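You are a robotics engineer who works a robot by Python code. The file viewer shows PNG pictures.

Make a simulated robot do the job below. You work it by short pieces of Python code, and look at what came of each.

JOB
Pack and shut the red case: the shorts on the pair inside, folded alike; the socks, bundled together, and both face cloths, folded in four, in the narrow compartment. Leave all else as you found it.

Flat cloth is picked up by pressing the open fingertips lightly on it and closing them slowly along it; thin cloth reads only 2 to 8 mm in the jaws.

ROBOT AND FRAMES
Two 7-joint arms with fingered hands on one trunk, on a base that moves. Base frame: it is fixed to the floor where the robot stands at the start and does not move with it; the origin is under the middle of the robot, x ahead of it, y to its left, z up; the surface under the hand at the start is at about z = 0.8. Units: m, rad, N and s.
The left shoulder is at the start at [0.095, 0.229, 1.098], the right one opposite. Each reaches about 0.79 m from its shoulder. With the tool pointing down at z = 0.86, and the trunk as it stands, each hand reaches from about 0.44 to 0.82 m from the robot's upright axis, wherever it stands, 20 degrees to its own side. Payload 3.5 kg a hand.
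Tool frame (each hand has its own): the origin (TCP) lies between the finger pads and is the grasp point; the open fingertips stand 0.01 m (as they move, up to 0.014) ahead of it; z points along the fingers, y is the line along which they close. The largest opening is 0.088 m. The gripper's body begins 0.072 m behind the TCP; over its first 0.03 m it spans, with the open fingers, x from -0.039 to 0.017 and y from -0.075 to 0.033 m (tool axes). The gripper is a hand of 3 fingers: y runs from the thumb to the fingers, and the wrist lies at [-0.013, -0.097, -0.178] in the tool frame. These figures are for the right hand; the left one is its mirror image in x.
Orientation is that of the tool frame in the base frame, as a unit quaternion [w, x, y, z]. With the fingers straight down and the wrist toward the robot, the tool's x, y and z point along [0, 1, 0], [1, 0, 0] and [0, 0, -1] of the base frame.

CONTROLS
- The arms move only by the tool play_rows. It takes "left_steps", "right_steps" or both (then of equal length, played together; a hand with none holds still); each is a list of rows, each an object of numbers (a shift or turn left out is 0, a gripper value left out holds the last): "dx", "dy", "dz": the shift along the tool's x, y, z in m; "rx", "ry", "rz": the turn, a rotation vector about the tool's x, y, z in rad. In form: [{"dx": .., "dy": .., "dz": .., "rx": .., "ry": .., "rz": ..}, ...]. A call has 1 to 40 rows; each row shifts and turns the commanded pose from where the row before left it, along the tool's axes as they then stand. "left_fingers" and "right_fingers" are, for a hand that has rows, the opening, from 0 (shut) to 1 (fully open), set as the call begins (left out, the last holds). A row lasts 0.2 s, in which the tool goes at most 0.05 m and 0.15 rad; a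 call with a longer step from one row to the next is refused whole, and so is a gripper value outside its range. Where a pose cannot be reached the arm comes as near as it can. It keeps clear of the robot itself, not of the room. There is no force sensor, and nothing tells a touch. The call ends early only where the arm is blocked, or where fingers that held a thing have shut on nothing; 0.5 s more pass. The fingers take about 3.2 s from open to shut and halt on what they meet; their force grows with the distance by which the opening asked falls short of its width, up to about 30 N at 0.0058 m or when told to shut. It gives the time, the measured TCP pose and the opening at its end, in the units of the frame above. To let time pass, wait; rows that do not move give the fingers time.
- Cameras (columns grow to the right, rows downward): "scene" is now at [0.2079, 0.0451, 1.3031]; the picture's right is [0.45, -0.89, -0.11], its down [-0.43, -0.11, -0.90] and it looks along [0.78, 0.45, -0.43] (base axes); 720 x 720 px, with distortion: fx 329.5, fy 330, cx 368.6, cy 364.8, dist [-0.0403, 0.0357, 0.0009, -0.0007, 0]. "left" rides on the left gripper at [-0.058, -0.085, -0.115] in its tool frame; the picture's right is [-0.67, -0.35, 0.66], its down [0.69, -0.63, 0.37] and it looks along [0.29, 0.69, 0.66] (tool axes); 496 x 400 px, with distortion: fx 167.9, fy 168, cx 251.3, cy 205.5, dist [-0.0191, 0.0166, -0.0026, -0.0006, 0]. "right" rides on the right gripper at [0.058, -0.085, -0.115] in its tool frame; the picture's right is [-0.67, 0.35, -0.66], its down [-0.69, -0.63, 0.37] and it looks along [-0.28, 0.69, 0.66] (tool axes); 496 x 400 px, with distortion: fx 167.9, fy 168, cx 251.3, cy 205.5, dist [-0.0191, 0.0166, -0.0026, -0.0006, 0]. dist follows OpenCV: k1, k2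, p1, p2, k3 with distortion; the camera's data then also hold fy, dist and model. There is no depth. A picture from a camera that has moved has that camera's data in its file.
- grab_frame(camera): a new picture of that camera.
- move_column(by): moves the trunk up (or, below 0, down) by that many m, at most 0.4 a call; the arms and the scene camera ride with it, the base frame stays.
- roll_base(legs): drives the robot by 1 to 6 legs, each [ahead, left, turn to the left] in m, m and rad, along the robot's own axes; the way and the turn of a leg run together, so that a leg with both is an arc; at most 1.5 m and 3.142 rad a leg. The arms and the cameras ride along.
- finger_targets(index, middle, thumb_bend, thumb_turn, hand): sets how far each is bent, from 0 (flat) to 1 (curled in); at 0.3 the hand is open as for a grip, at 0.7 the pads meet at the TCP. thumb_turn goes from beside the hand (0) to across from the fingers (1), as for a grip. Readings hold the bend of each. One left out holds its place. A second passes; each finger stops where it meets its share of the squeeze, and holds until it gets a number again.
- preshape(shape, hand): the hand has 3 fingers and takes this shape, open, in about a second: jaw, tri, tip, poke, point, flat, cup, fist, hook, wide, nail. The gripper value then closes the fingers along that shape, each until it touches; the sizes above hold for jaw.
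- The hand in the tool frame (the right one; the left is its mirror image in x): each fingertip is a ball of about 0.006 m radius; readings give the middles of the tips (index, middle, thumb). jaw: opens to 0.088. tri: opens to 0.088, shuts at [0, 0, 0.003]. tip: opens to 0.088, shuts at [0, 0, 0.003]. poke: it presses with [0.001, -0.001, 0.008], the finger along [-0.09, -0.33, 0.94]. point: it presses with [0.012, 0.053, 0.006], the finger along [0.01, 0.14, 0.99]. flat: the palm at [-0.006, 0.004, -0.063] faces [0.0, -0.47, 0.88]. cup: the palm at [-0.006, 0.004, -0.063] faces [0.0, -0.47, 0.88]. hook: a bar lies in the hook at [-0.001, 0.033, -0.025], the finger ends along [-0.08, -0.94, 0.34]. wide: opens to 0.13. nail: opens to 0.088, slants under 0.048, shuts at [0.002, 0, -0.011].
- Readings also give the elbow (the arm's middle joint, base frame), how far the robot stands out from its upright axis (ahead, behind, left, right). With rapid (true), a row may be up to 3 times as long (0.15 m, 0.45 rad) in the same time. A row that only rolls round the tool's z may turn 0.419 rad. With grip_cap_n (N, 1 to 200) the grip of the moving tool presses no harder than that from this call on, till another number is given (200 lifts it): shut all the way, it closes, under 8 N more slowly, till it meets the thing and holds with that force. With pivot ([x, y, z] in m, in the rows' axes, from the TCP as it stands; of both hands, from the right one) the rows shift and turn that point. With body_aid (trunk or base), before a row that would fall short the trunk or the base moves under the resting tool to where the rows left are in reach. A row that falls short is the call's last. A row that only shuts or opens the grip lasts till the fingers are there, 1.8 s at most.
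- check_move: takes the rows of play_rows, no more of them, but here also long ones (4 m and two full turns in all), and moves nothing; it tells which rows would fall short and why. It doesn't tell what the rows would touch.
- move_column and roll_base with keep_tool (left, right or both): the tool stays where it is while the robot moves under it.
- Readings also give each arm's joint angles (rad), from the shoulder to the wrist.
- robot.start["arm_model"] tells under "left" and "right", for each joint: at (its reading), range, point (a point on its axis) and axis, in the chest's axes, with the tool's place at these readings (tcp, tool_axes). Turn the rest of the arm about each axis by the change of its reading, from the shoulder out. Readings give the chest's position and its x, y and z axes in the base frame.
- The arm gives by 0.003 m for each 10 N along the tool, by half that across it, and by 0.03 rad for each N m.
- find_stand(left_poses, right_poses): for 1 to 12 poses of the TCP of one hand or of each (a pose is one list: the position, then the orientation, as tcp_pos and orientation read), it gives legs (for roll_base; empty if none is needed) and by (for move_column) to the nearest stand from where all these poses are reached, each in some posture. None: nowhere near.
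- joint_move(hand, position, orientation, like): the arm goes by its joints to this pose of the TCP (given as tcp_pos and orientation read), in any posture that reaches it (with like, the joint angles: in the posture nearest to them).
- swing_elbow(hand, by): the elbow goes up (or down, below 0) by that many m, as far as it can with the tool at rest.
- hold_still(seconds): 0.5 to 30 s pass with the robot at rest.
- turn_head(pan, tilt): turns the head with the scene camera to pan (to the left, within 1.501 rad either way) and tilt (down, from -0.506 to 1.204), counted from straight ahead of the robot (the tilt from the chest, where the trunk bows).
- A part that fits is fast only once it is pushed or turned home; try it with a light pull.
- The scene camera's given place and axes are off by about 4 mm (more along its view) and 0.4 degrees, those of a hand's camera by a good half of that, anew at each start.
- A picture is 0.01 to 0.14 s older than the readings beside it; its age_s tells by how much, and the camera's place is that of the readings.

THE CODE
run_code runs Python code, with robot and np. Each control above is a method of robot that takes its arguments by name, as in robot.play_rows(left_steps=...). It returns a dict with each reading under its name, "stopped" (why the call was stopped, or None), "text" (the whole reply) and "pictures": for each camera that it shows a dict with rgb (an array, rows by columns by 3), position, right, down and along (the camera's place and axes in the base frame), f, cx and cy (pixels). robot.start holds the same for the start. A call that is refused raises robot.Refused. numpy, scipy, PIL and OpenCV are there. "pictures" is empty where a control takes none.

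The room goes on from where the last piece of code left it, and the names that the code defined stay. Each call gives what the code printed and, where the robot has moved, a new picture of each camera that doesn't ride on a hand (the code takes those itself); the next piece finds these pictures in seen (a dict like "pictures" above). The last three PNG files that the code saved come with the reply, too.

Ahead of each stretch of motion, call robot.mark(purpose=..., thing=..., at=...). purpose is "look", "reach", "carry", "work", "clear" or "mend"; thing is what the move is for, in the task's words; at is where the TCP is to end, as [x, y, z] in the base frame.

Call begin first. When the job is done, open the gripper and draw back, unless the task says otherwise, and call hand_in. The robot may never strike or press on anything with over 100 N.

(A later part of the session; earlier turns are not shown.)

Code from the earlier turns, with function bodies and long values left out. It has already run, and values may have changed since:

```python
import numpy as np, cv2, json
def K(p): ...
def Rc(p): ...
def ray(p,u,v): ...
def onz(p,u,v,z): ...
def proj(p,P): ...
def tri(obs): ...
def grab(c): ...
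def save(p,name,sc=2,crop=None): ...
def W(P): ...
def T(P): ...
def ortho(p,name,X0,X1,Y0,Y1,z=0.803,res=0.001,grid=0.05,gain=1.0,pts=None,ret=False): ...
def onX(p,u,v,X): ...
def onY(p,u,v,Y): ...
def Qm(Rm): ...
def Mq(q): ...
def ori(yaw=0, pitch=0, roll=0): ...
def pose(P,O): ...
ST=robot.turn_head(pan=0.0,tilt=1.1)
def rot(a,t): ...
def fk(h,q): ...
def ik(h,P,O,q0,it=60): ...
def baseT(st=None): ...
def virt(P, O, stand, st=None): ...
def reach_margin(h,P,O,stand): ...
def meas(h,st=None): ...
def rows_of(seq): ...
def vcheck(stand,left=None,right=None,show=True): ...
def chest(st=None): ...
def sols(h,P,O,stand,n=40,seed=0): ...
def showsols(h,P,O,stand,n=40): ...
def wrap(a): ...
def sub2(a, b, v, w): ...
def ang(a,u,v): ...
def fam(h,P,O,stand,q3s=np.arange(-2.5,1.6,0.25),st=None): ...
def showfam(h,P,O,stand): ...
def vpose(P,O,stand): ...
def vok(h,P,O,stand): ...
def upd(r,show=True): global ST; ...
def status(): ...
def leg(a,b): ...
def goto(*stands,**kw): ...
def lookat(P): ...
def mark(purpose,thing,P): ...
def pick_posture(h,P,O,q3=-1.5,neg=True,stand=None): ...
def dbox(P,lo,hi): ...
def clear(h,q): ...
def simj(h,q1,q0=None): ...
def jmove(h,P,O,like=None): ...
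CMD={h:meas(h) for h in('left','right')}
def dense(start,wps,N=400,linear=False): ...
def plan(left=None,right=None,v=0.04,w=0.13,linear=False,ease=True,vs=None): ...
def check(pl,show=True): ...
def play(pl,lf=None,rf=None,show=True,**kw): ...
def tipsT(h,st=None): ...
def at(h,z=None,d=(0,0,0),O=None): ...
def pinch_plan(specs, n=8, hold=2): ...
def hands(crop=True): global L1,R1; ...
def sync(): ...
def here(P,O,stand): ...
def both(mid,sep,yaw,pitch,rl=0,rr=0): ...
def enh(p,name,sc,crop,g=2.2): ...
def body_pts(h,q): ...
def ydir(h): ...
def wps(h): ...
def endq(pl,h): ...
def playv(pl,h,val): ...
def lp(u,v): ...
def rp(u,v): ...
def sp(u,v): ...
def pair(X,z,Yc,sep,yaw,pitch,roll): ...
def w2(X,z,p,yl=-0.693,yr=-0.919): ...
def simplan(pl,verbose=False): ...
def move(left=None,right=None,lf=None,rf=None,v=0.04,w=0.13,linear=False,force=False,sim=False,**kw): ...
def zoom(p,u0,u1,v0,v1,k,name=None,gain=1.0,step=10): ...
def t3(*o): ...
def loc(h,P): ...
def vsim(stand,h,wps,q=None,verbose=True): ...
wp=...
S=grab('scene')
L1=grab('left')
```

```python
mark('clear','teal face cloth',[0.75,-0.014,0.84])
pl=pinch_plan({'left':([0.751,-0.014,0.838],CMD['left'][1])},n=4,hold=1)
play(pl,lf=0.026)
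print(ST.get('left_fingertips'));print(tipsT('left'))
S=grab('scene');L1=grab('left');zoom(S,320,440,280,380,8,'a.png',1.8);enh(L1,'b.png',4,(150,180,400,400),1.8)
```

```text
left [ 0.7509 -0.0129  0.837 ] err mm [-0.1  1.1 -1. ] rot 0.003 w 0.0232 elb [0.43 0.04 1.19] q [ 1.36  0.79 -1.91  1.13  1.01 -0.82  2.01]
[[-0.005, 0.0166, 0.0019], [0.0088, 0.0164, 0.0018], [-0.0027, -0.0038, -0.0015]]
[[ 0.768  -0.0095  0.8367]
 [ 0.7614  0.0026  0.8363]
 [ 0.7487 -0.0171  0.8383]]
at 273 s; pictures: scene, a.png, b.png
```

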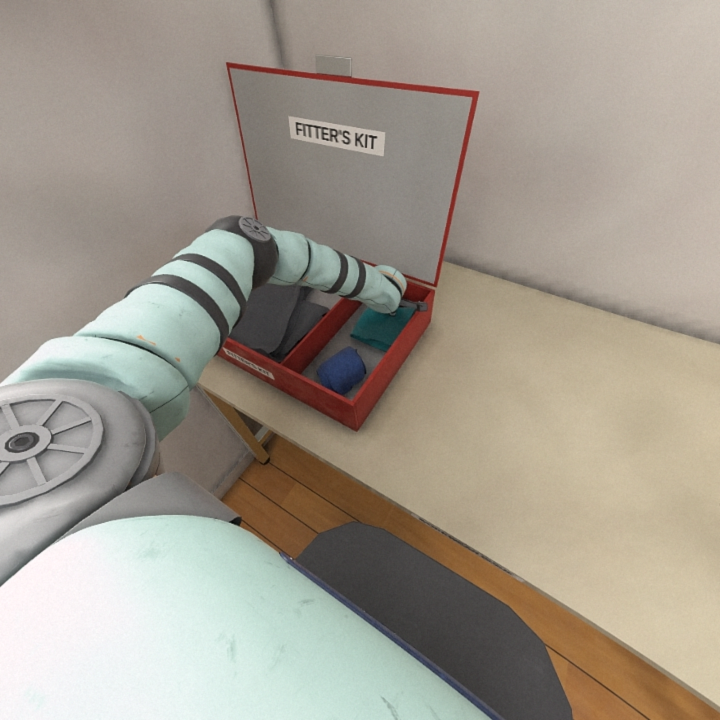

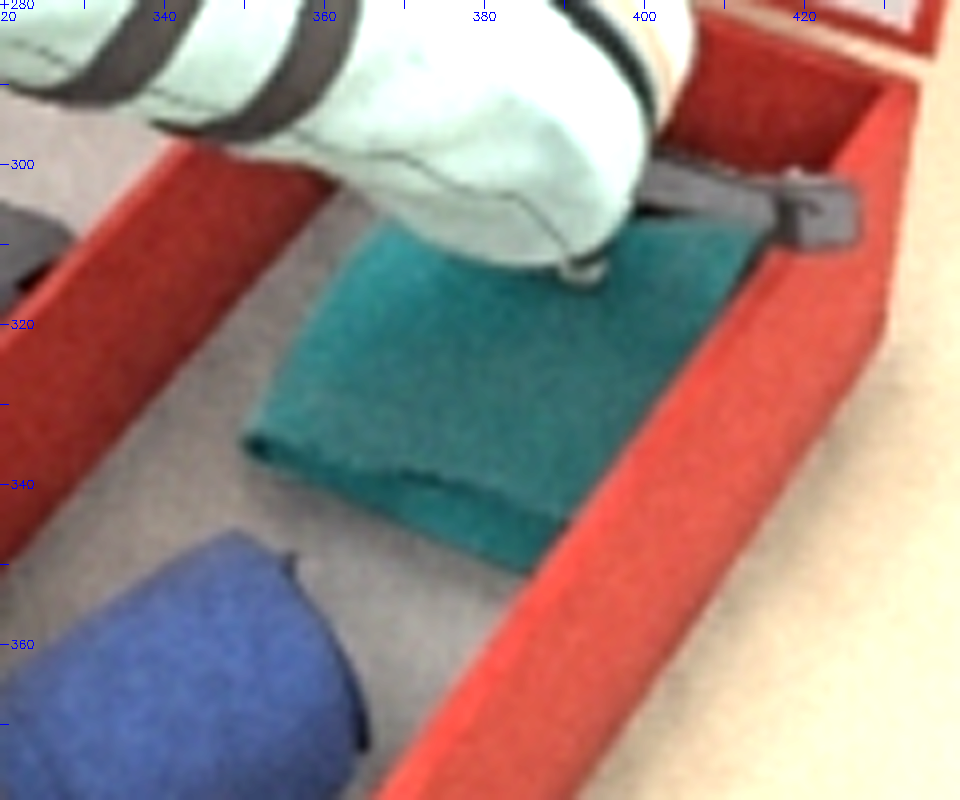

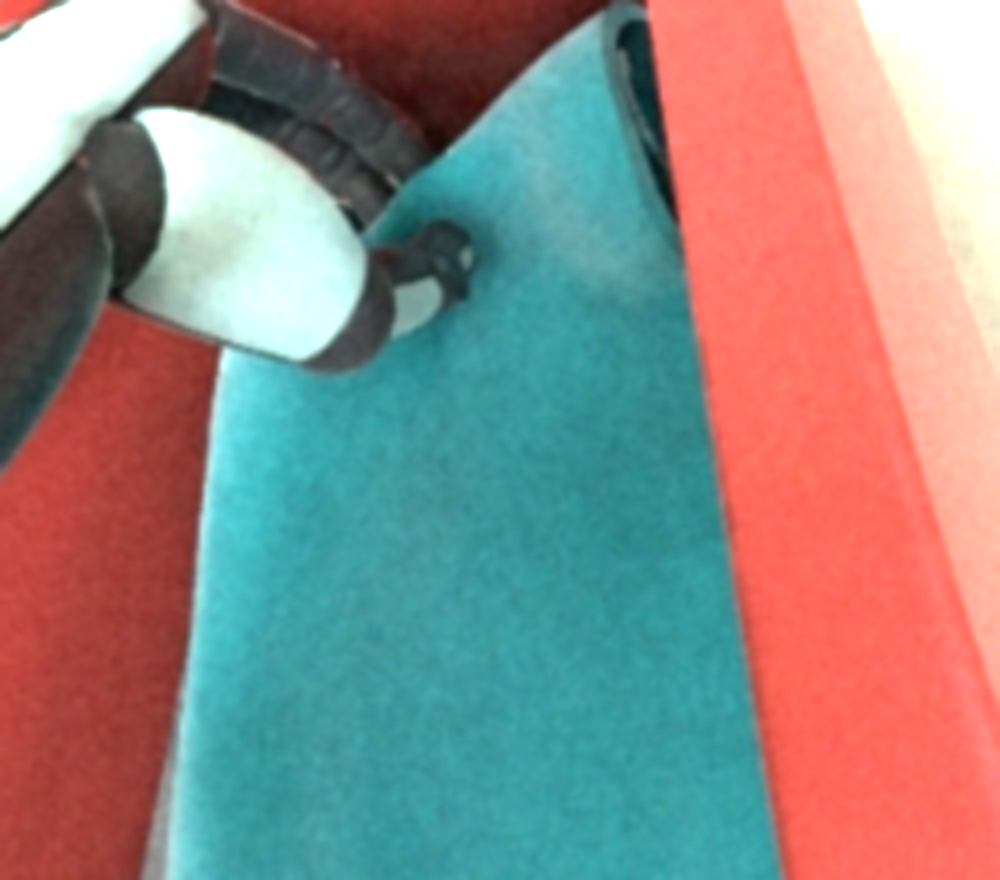

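```python
mark('clear','teal face cloth',[0.68,-0.02,0.99])
wp=[([0.755,-0.012,0.86],ori(28,3,-2)),([0.748,-0.012,0.905],ori(24,2,-1)),([0.68,-0.03,0.99],ori(-5,0,0))]
move(wp,None,v=0.028,w=0.12,sim=True)
print(ST.get('left_fingertips'))
S=grab('scene');L1=grab('left');zoom(S,300,440,270,410,7,'a.png',1.8);enh(L1,'b.png',4,(200,170,450,400),1.5);ortho(L1,'o2.png',0.42,0.85,-0.15,0.2,z=0.82,res=0.0005,gain=1.4)
```

```text
left rows 8 clear {'lid': 0.017, 'case': 0.005, 'wall': 0.285, 'tab': 0.127} err 0.0002 q4max 1.69 q [ 1.69  1.24 -1.94  1.69  1.35 -0.66  1.18]
Traceback (most recent call last):
  File "code102", line 3, in <module>
    move(wp,None,v=0.028,w=0.12,sim=True)
    ~~~~^^^^^^^^^^^^^^^^^^^^^^^^^^^^^^^^^
  File "code77", line 15, in move
    if not simplan(pl,sim) and not force: raise RuntimeError('too little room')
                                          ^^^^^^^^^^^^^^^^^^^^^^^^^^^^^^^^^^^^^
RuntimeError: too little room
at 273 s; pictures: none, as the robot has not moved
```

```python
wp=[([0.751,-0.013,0.86],ori(28,5,-2)),([0.747,-0.013,0.905],ori(25,4,-1)),([0.68,-0.03,0.99],ori(-5,0,0))]
move(wp,None,v=0.028,w=0.12,sim=True)
print(ST.get('left_fingertips'))
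S=grab('scene');L1=grab('left');zoom(S,300,440,270,410,7,'a.png',1.8);enh(L1,'b.png',4,(200,170,450,400),1.5);ortho(L1,'o2.png',0.42,0.85,-0.15,0.2,z=0.82,res=0.0005,gain=1.4)
```

```text
left rows 9 clear {'lid': 0.021, 'case': 0.01, 'wall': 0.29, 'tab': 0.124} err 0.0002 q4max 1.69 q [ 1.71  1.24 -1.96  1.69  1.35 -0.65  1.19]
left [ 0.6801 -0.0282  0.9893] err mm [ 0.1  1.8 -0.7] rot 0.002 w 0.025 elb [0.36 0.12 1.31] q [ 1.7   1.25 -1.94  1.7   1.35 -0.66  1.19]
[[-0.0047, 0.0189, 0.0036], [0.0084, 0.0195, 0.0034], [0.0003, -0.0215, 0.0026]]
at 275 s; pictures: scene, a.png, b.png, o2.png
```

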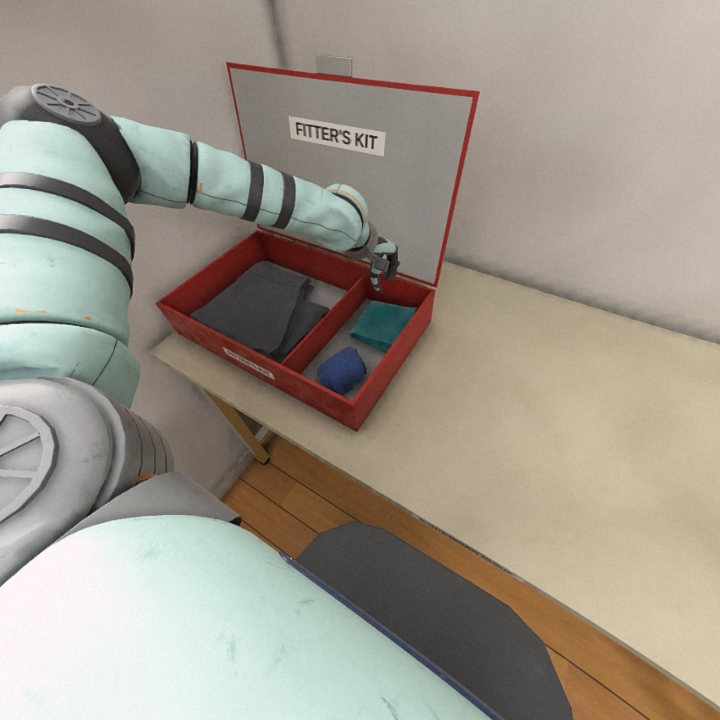

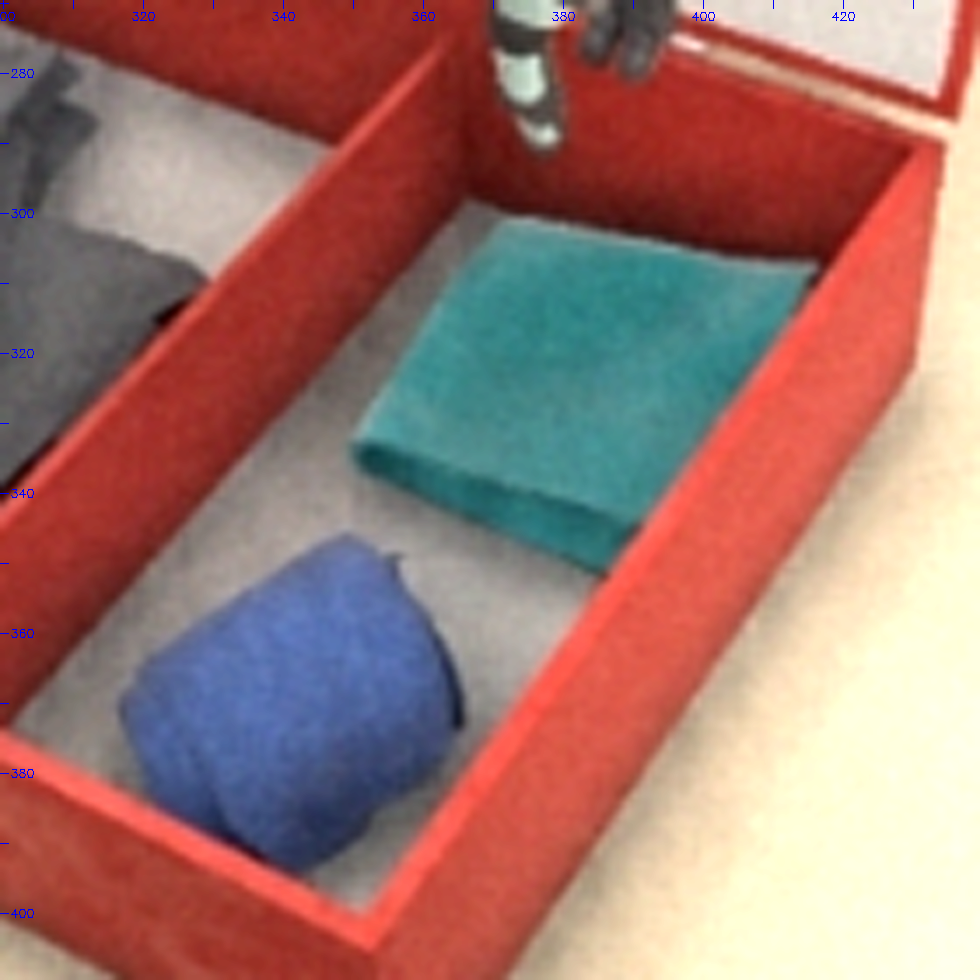

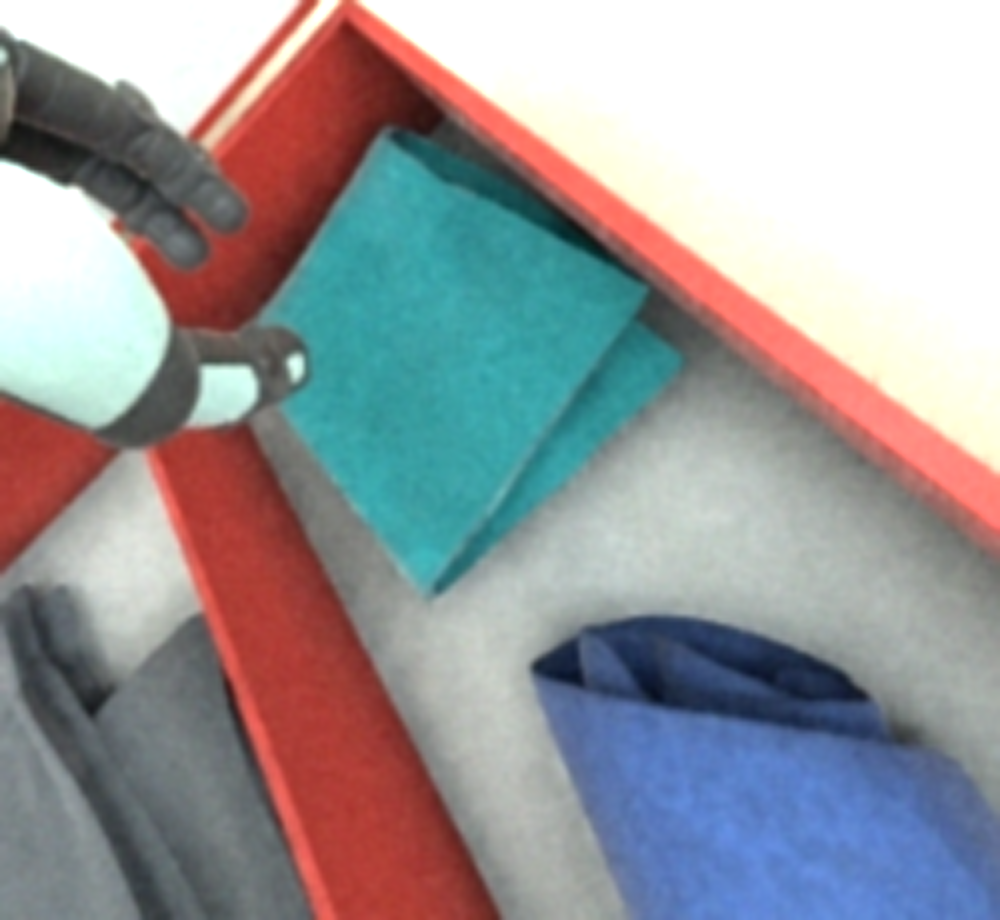

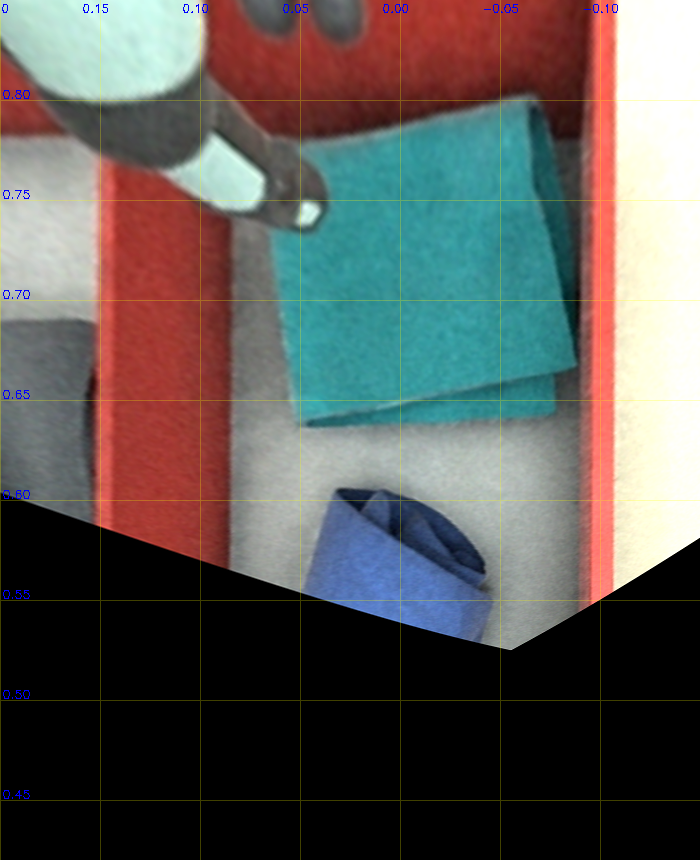

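```python
R0=grab('right');print(proj(R0,W(np.array([[0.92,-1.0,0.83]]))))
zoom(R0,310,430,290,400,8,'a.png',1.0)
print(chest())
```

```text
[[365.2313 337.9409]]
(array([ 0.2334, -0.2574,  1.2198]), array([[ 0.9097, -0.4102,  0.065 ],
       [ 0.4092,  0.912 ,  0.0289],
       [-0.0712,  0.0003,  0.9975]]))
at 275 s; pictures: a.png
```

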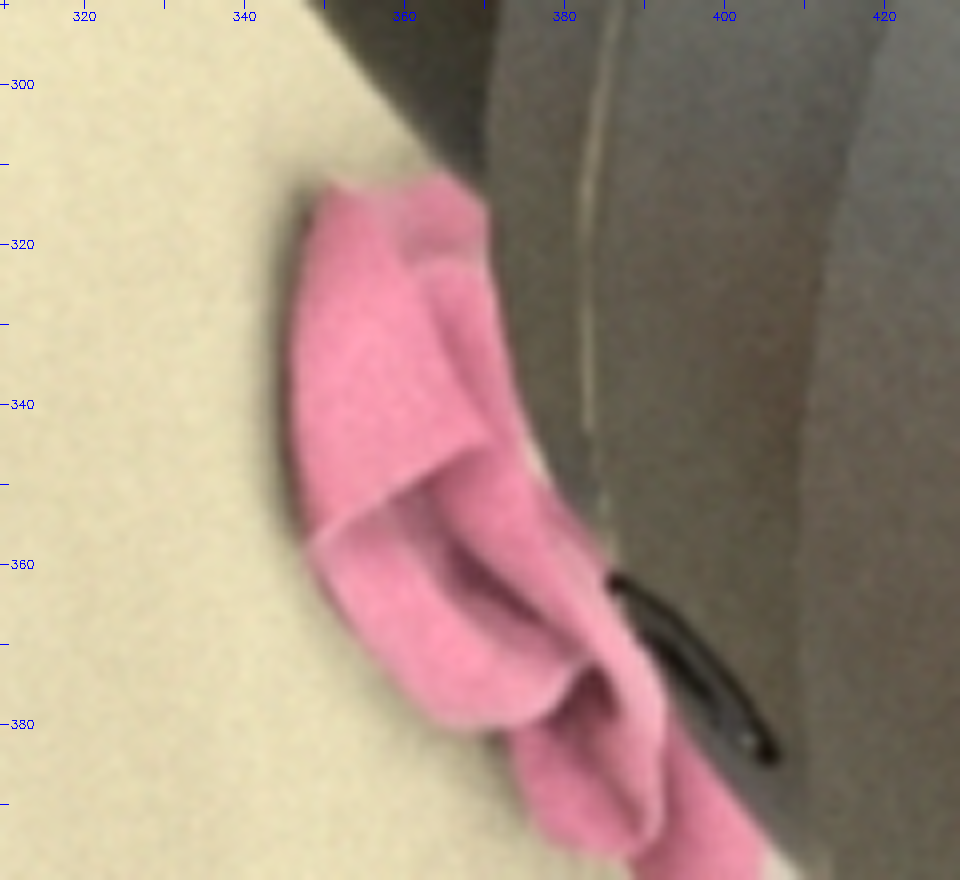

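```python
st=(0.122,-0.80,0.0)
mark('reach','pink face cloth',[0.91,-1.0,0.85])
move([here([0.62,-0.52,1.06],ori(-40,0,0),st)],[here([0.74,-1.06,1.05],ori(78,5,-22),st)],lf=0.04,rf=0.045,v=0.04,w=0.14,sim=True)
goto(st);upd(robot.move_column(by=-0.10),False);sync();lookat([0.78,-0.92,0.82]);sync();status()
S=grab('scene');R1=grab('right');save(R1,'b.png',2)
print(proj(S,W(np.array([[0.92,-1.0,0.83]]))),proj(R1,W(np.array([[0.92,-1.0,0.83]]))))
```

```text
left rows 7 clear {'lid': 0.111, 'case': 0.093, 'wall': 0.282, 'tab': 0.275} err 0.0002 q4max 1.85 q [ 1.74  1.5  -1.82  1.85  2.09 -0.69  0.02]
right rows 7 clear {'lid': 0.457, 'case': 0.475, 'wall': 0.318, 'tab': 0.228} err 0.0002 q4max 2.04 q [ 1.15  1.05 -0.88  1.27  2.18 -1.13 -0.89]
left [ 0.6125 -0.0404  1.0596] err mm [-0.5  2.3 -0.4] rot 0.0 w 0.0391 elb [0.3  0.16 1.33] q [ 1.74  1.51 -1.81  1.86  2.08 -0.7   0.03]
right [ 0.7381 -0.5803  1.0508] err mm [0.  1.3 0.8] rot 0.005 w 0.0437 elb [ 0.39 -0.77  1.19] q [ 1.13  1.06 -0.86  1.3   2.16 -1.14 -0.87]
t 280.9 base [ 0.123 -0.798  0.138] trunk [-0.296, 0.159]
left [ 0.62   -0.5132  1.0592] w 0.0391 elbow [ 0.31 -0.31  1.33] q [ 1.74  1.51 -1.81  1.86  2.08 -0.7   0.03]
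right [ 0.7401 -1.0546  1.0511] w 0.0437 elbow [ 0.39 -1.24  1.19] q [ 1.13  1.06 -0.86  1.29  2.16 -1.14 -0.87]
t 284.2 base [ 0.123 -0.798  0.138] trunk [-0.196, 0.259]
left [ 0.6199 -0.5154  0.96  ] w 0.0391 elbow [ 0.31 -0.29  1.17] q [ 1.24  1.62 -1.05  2.    1.96 -0.95  0.24]
right [ 0.7403 -1.0573  0.9507] w 0.0437 elbow [ 0.4  -1.26  1.05] q [ 1.02  1.07 -0.53  1.48  2.01 -1.31 -0.68]
[[389.4514 310.3551]] [[238.8878 258.6038]]
at 284 s; pictures: scene, b.png
```

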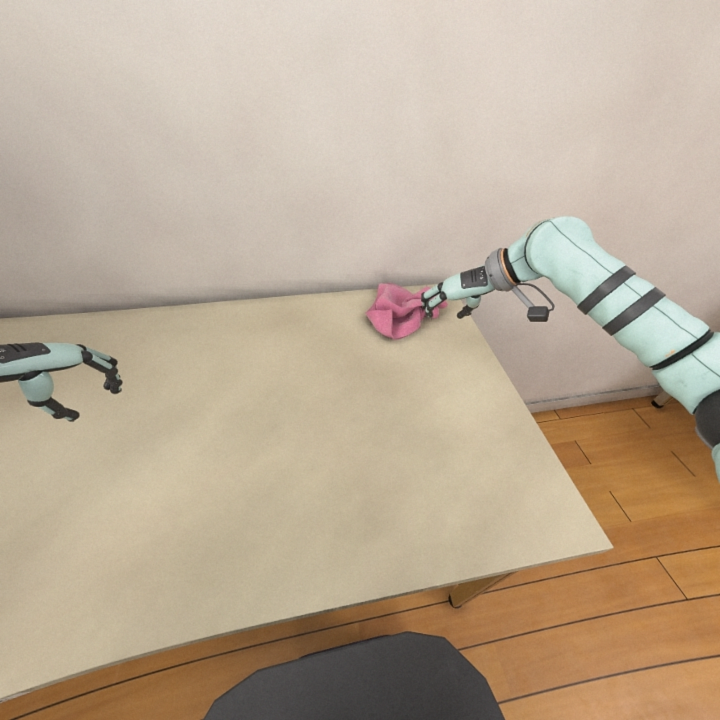

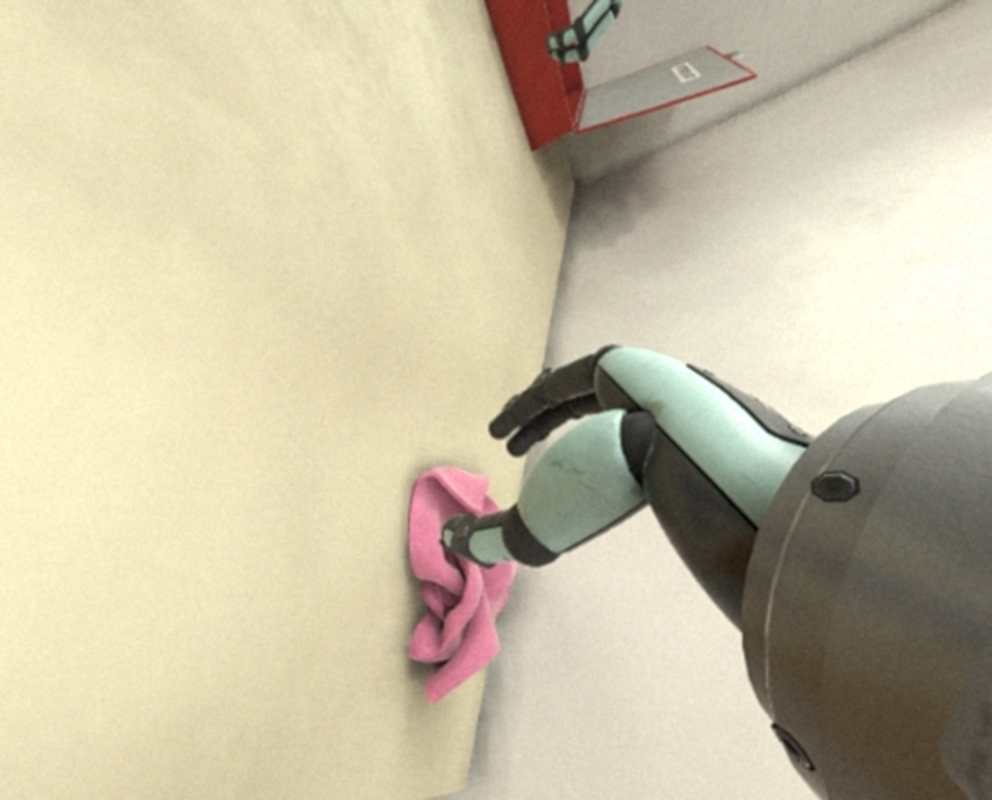

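```python
zoom(S,355,455,270,350,10,'a.png',1.1,step=5);zoom(R1,190,280,220,360,8,'b.png',1.0,step=5);None
```

```text
at 284 s; pictures: a.png, b.png
```

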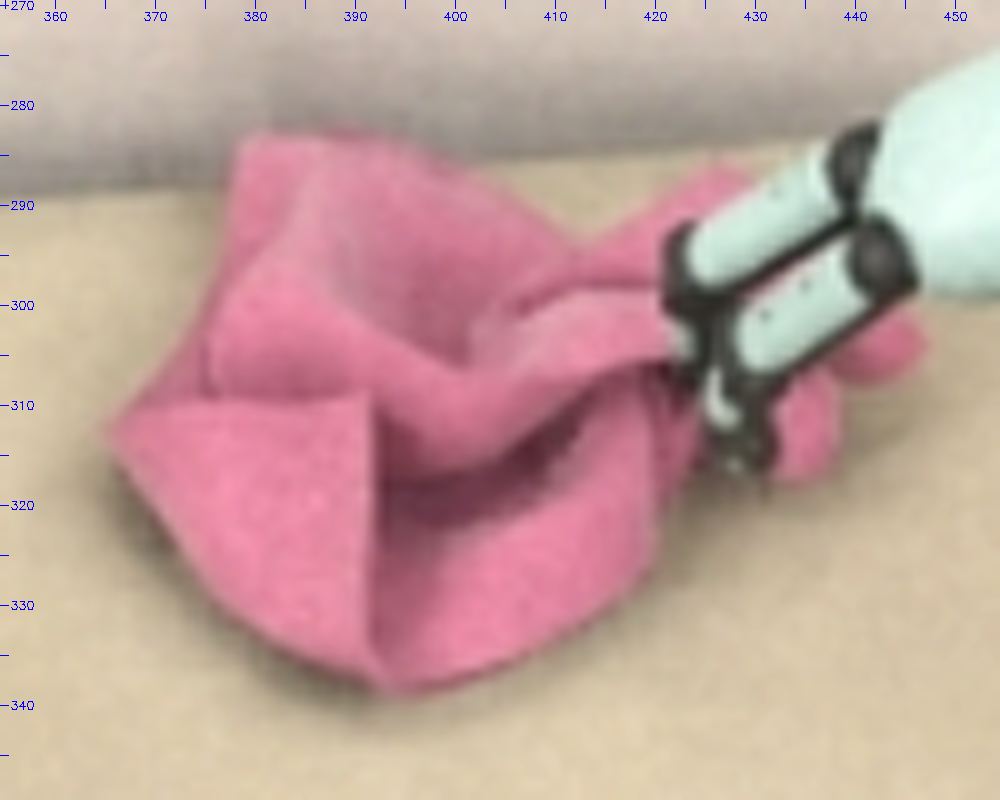

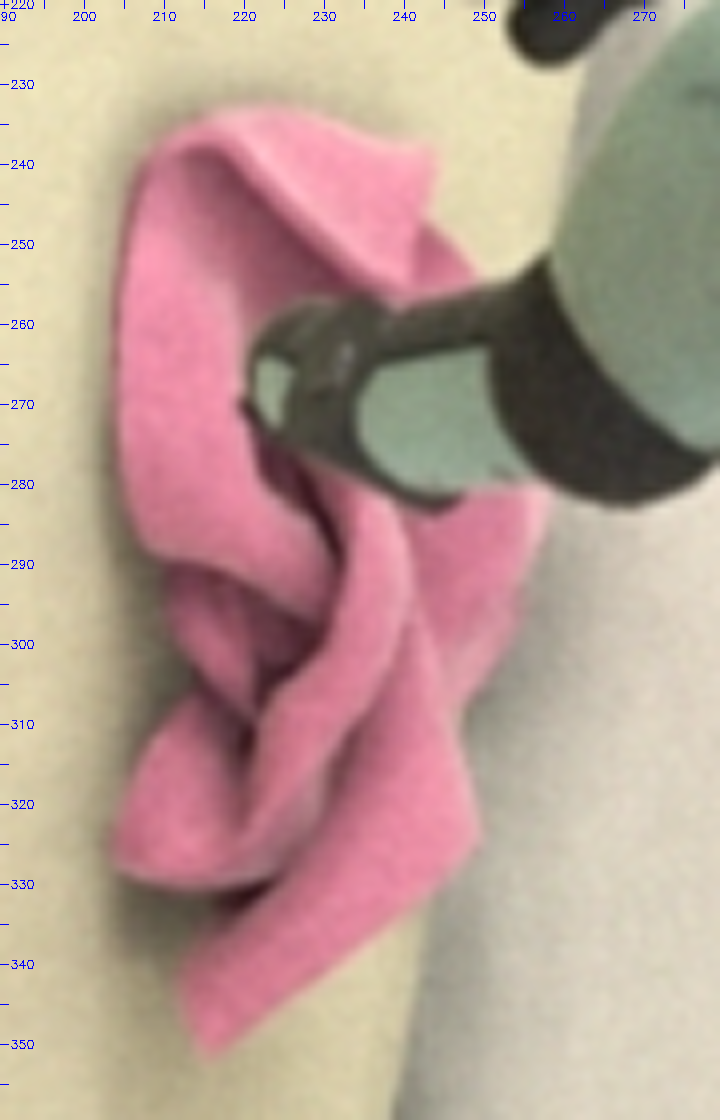

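```python
print('tip');t3((S,391.7,308.7),(R1,240.5,256.5));t3((S,391.7,308.7),(R0,370.5,344.7));t3((R1,240.5,256.5),(R0,370.5,344.7))
print('near end of edge');t3((S,392,336),(R1,212,237.5));t3((S,392,336),(R0,349,357.5))
print('left end');t3((S,365,313),(R1,244,238));t3((S,365,313),(R0,350.5,312.5))
print('right point');t3((S,447,304),(R1,215.5,351.5))
print('right loop');t3((S,436,317),(R1,204,327))
print('front ridge');t3((S,419.5,324),(R1,208.5,288.5))
def curve(pa,A,pb,B):
    # points of polyline A in pa matched along epipolar lines to polyline B in pb
    B=np.array(B,float);Bd=np.concatenate([np.linspace(a,b,30) for a,b in zip(B[:-1],B[1:])])
    for u,v in A:
        res=[tri([(pa,u,v),(pb,*b)]) for b in Bd];i=int(np.argmin([e[0] for _,e in res]));print((u,v),Bd[i].round(1),T(res[i][0]).round(3),res[i][1])
print('edge');curve(R1,[(218,239),(223,244),(229,249),(235,254)],S,[(392,337),(391.5,330),(392,320),(391.7,308.7)])
print('edge R0');curve(R1,[(218,239),(223,244),(229,249),(235,254)],R0,[(349,357.5),(356,352.5),(364,347.5),(370.5,344.7)])
```

```text
tip
[ 0.9073 -1.0015  0.8428] [0.0013, 0.0013]
[ 0.9044 -1.0017  0.8445] [0.0019, 0.0019]
[ 0.9035 -1.0027  0.8434] [0.0003, 0.0003]
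near end of edge
[ 0.8457 -0.9909  0.8104] [0.0021, 0.0021]
[ 0.8402 -0.9908  0.8134] [0.0039, 0.0039]
left end
[ 0.9328 -0.9419  0.8199] [0.0012, 0.0012]
[ 0.9356 -0.9433  0.8146] [0.0014, 0.0014]
right point
[ 0.9332 -1.155   0.8225] [0.0016, 0.0016]
right loop
[ 0.9222 -1.1275  0.7926] [0.0011, 0.0011]
front ridge
[ 0.889  -1.0714  0.8031] [0.001, 0.001]
edge
(218, 239) [391.7 332.7] [ 0.852 -0.991  0.818] [0.0001, 0.0001]
(223, 244) [391.6 327.6] [ 0.866 -0.994  0.821] [0.0002, 0.0002]
(229, 249) [391.9 321.4] [ 0.881 -0.997  0.828] [0.0002, 0.0002]
(235, 254) [391.9 314.9] [ 0.897 -1.     0.834] [0.0001, 0.0001]
edge R0
(218, 239) [353.8 354.1] [ 0.85  -0.992  0.82 ] [0.0001, 0.0001]
(223, 244) [357.4 351.6] [ 0.864 -0.995  0.823] [0.0002, 0.0002]
(229, 249) [361.8 348.9] [ 0.879 -0.998  0.829] [0.0001, 0.0001]
(235, 254) [366.5 346.4] [ 0.894 -1.002  0.836] [0.0, 0.0]
at 284 s; pictures: none, as the robot has not moved
```

```python
c,Rch=chest();print(T(c))
G=np.array([0.886,-0.988,0.831])
for yw,pt,rl in [(50,25,-20),(60,25,-25),(65,22,-30),(70,20,-35),(60,30,-30),(75,25,-40),(65,30,-40)]:
    O=ori(yw,pt,rl);pl=plan(None,[(G+[-0.03,-0.02,0.05],O),(G,O)],v=0.03)
    print((yw,pt,rl),O[:,1].round(2),O[:,2].round(2),'cam',(G+O@[0.058,-0.085,-0.115]).round(3));print(simplan(pl,True),check(pl,False))
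for z in (0.81,0.82,0.83): print(z,T(onz(S,397,318,z)).round(3),T(onz(S,403,324,z)).round(3),T(onz(R1,218,255,z)).round(3))
```

```text
[ 0.1487 -0.7996  1.1166]
(50, 25, -20) [0.58 0.69 0.42] [ 0.52  0.08 -0.85] cam [ 0.741 -1.015  0.875]
right rows 9 clear {'lid': 0.864, 'case': 0.865, 'wall': 0.159, 'tab': 0.063} err 0.0001 q4max 1.43 q [ 1.11  0.5  -0.47  0.72  1.64 -0.61 -0.99]
True True
(60, 25, -25) [0.45 0.78 0.42] [ 0.56  0.12 -0.82] cam [ 0.743 -1.033  0.867]
right rows 9 clear {'lid': 0.862, 'case': 0.863, 'wall': 0.162, 'tab': 0.06} err 0.0002 q4max 1.42 q [ 1.14  0.46 -0.36  0.6   1.83 -0.75 -1.34]
True True
(65, 22, -30) [0.39 0.84 0.37] [ 0.59  0.08 -0.8 ] cam [ 0.744 -1.038  0.865]
right rows 8 clear {'lid': 0.859, 'case': 0.859, 'wall': 0.164, 'tab': 0.062} err 0.0002 q4max 1.42 q [ 1.14  0.46 -0.37  0.61  1.81 -0.76 -1.41]
True True
(70, 20, -35) [0.32 0.88 0.34] [ 0.63  0.07 -0.77] cam [ 0.745 -1.044  0.859]
right rows 8 clear {'lid': 0.857, 'case': 0.857, 'wall': 0.166, 'tab': 0.061} err 0.0002 q4max 1.42 q [ 1.13  0.46 -0.35  0.62  1.82 -0.78 -1.53]
True True
(60, 30, -30) [0.43 0.75 0.5 ] [ 0.65  0.12 -0.75] cam [ 0.738 -1.028  0.85 ]
right rows 9 clear {'lid': 0.863, 'case': 0.864, 'wall': 0.163, 'tab': 0.046} err 0.0002 q4max 1.43 q [ 1.04  0.44 -0.28  0.72  1.82 -0.64 -1.46]
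True True
(75, 25, -40) [0.23 0.88 0.42] [ 0.7   0.15 -0.69] cam [ 0.746 -1.053  0.841]
right rows 9 clear {'lid': 0.86, 'case': 0.86, 'wall': 0.168, 'tab': 0.046} err 0.0002 q4max 1.43 q [ 1.11  0.42 -0.2   0.55  1.97 -0.84 -1.81]
True True
(65, 30, -40) [0.37 0.78 0.5 ] [ 0.74  0.08 -0.66] cam [ 0.737 -1.028  0.833]
right rows 9 clear {'lid': 0.86, 'case': 0.86, 'wall': 0.165, 'tab': 0.036} err 0.0002 q4max 1.44 q [ 0.98  0.42 -0.23  0.79  1.82 -0.56 -1.66]
True True
0.81 [ 0.913 -1.019  0.81 ] [ 0.888 -1.028  0.81 ] [ 0.875 -1.012  0.81 ]
0.82 [ 0.901 -1.015  0.82 ] [ 0.876 -1.024  0.82 ] [ 0.864 -1.018  0.82 ]
0.83 [ 0.889 -1.011  0.83 ] [ 0.865 -1.02   0.83 ] [ 0.853 -1.023  0.83 ]
at 284 s; pictures: scene
```

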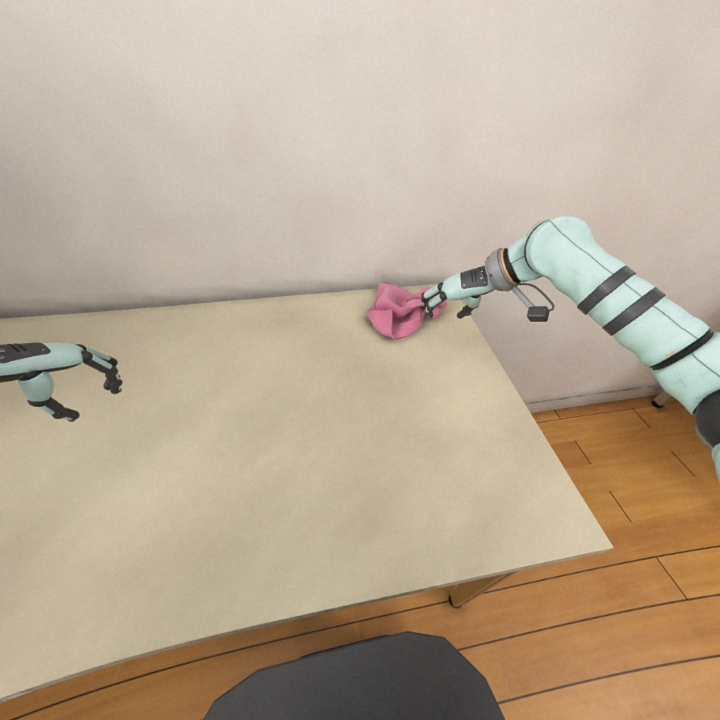

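```python
Og=ori(62,24,-24);G0=np.array([0.890,-0.9925,0.8365])
mark('reach','pink face cloth',G0)
pre=G0+np.array([-0.012,-0.008,0.026])
move(None,[([0.83,-1.025,0.905],ori(67,18,-24)),(pre,Og)],rf=0.036,v=0.035,w=0.12)
print(tipsT('right'))
S=grab('scene');R1=grab('right');zoom(S,355,455,270,350,10,'a.png',1.1,step=5);zoom(R1,140,330,150,340,5,'b.png',1.0);None
```

```text
right [ 0.8787 -0.9999  0.8626] err mm [0.7 0.6 0.1] rot 0.005 w 0.0331 elb [ 0.46 -1.13  0.99] q [ 1.12  0.56 -0.4   0.77  1.83 -0.84 -1.17]
[[ 0.888  -0.9778  0.8681]
 [ 0.898  -0.9847  0.8723]
 [ 0.8695 -1.0189  0.8503]]
at 287 s; pictures: scene, a.png, b.png
```

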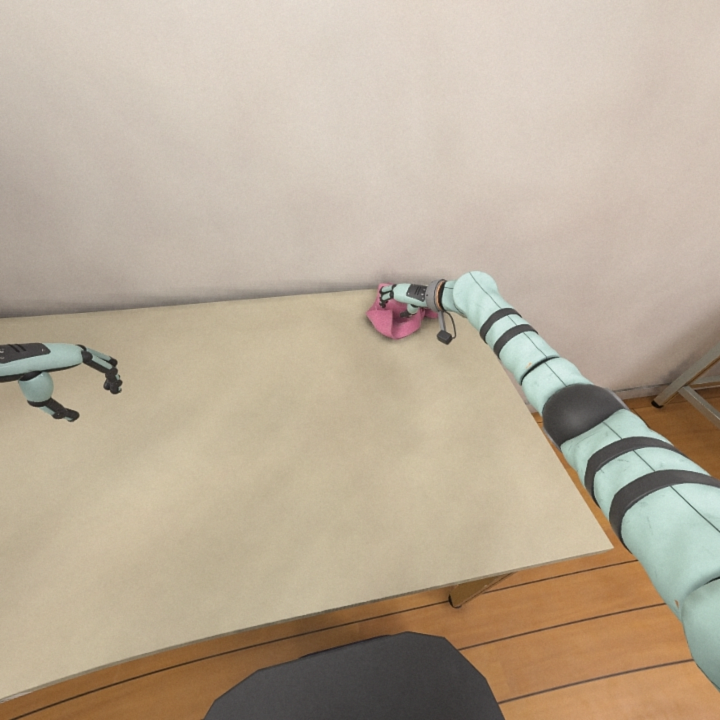

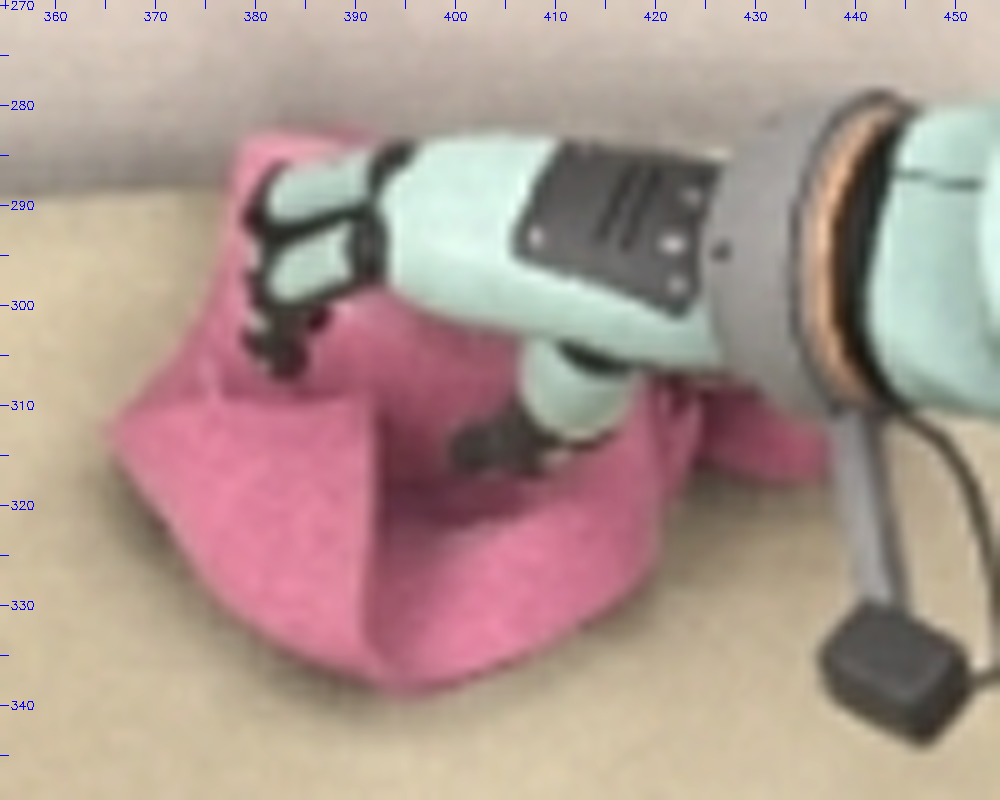

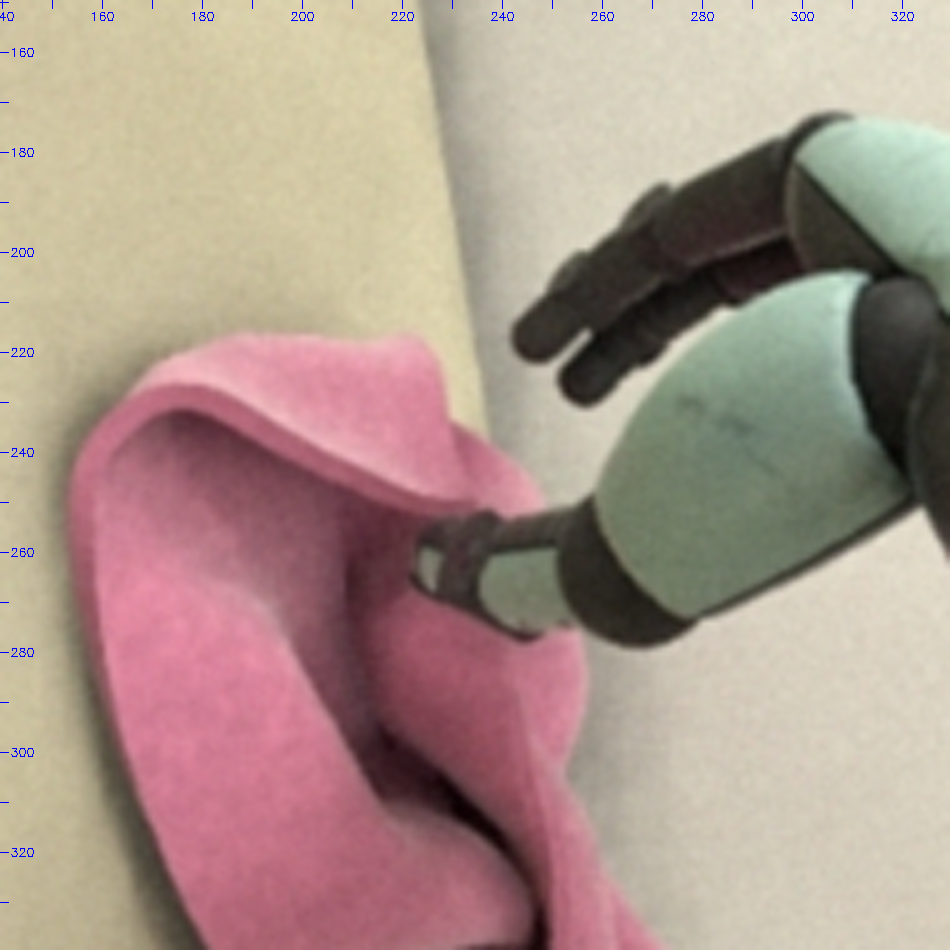

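```python
t3((S,391.7,308.7),(R1,235,249.5),(R0,370.5,344.7))
curve(R1,[(185,229),(200,239),(210,245),(220,250)],R0,[(349,357.5),(356,352.5),(364,347.5),(370.5,344.7)])
G0=np.array([0.891,-0.990,0.8365])
move(None,[(G0+[-0.003,-0.005,0.008],Og),(G0,Og)],v=0.015)
print(tipsT('right'))
S=grab('scene');R1=grab('right');zoom(S,355,455,270,350,10,'a.png',1.1,step=5);zoom(R1,140,330,150,340,5,'b.png',1.0);None
```

```text
[ 0.9042 -1.0014  0.8444] [0.0022, 0.0005, 0.0019]
(185, 229) [354.8 353.4] [ 0.85  -0.99   0.823] [0.0002, 0.0002]
(200, 239) [358.8 350.8] [ 0.867 -0.995  0.826] [0.0001, 0.0001]
(210, 245) [361.8 348.9] [ 0.879 -0.998  0.829] [0.0, 0.0]
(220, 250) [364.9 347.1] [ 0.891 -1.002  0.833] [0.0001, 0.0001]
right [ 0.8919 -0.9894  0.8373] err mm [0.9 0.6 0.8] rot 0.005 w 0.0331 elb [ 0.48 -1.09  1.  ] q [ 1.21  0.45 -0.32  0.48  1.9  -0.85 -1.41]
[[ 0.9012 -0.9673  0.8428]
 [ 0.9112 -0.9742  0.847 ]
 [ 0.8827 -1.0084  0.825 ]]
at 288 s; pictures: scene, a.png, b.png
```

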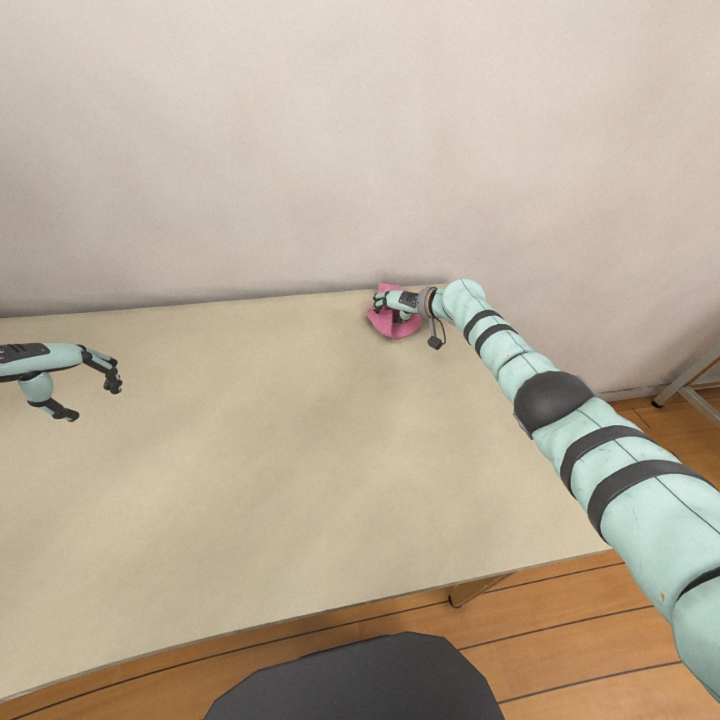

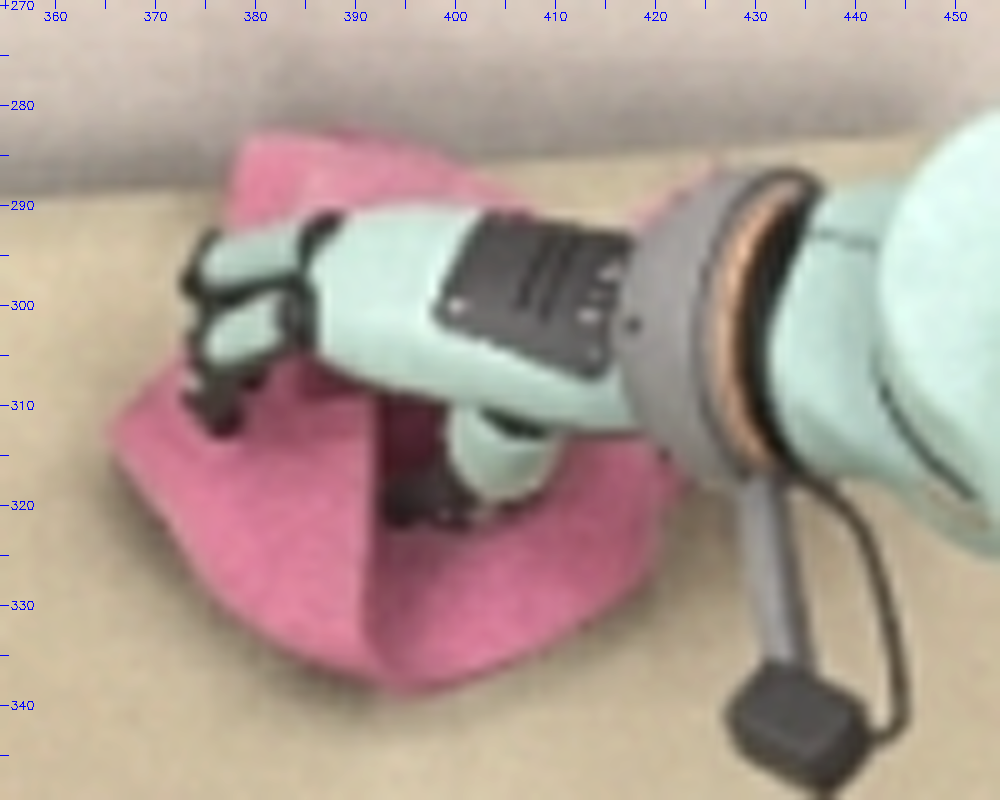

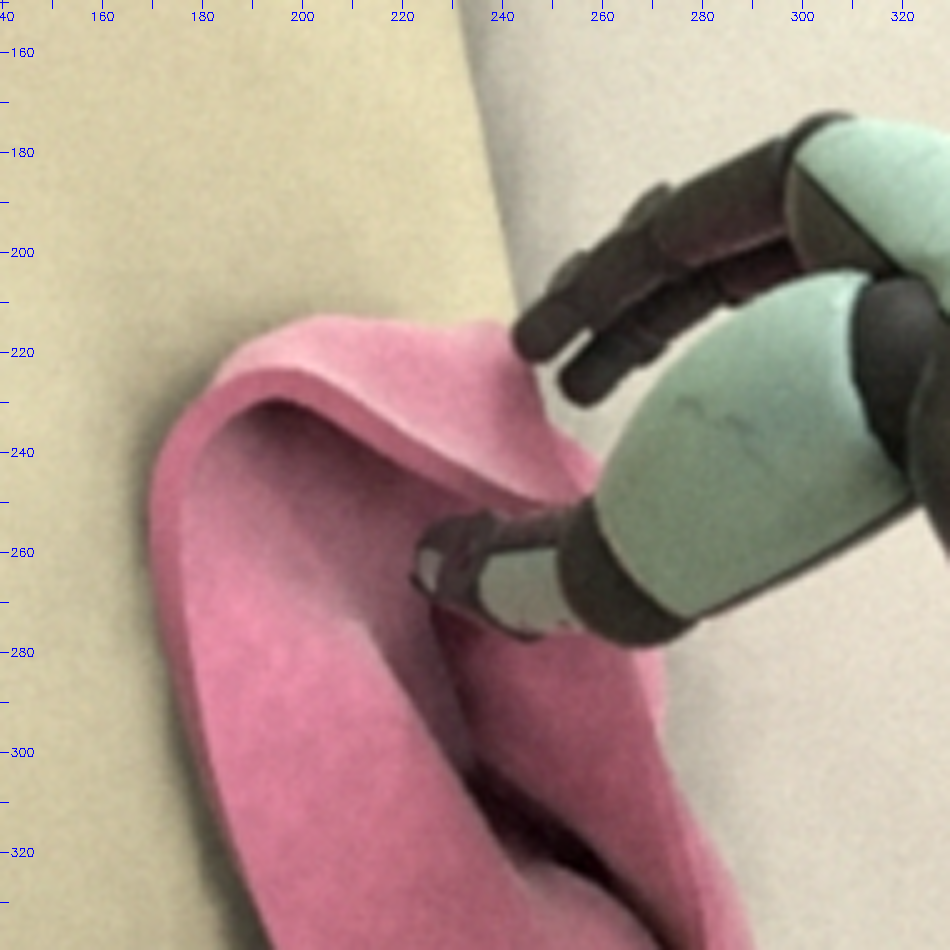

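```python
p0=CMD['right'][0].copy();p1=np.array([0.888,-0.985,0.829])
seq=[CMD['right']]
for i,(a,zz) in enumerate(zip([0.3,0.6,0.85,1,1,1,1,1,1],[0.833,0.8315,0.8305,0.830,0.829,0.829,0.829,0.829,0.829])):
    p=p0+(p1-p0)*a;p[2]=zz;seq.append((p,Og))
play({'right':seq},rf=0.0)
print(ST['right_fingertips'])
S=grab('scene');R1=grab('right');zoom(S,355,455,270,350,10,'a.png',1.1,step=5);zoom(R1,140,330,150,340,5,'b.png',1.0);None
```

```text
right [ 0.8884 -0.9849  0.8297] err mm [0.4 0.1 0.7] rot 0.005 w 0.0 elb [ 0.47 -1.1   1.  ] q [ 1.18  0.44 -0.33  0.52  1.88 -0.83 -1.4 ]
[[0.0065, 0.0024, 0.0028], [-0.0084, 0.0021, 0.003], [0.0013, -0.0099, 0.0041]]
at 290 s; pictures: scene, a.png, b.png
```

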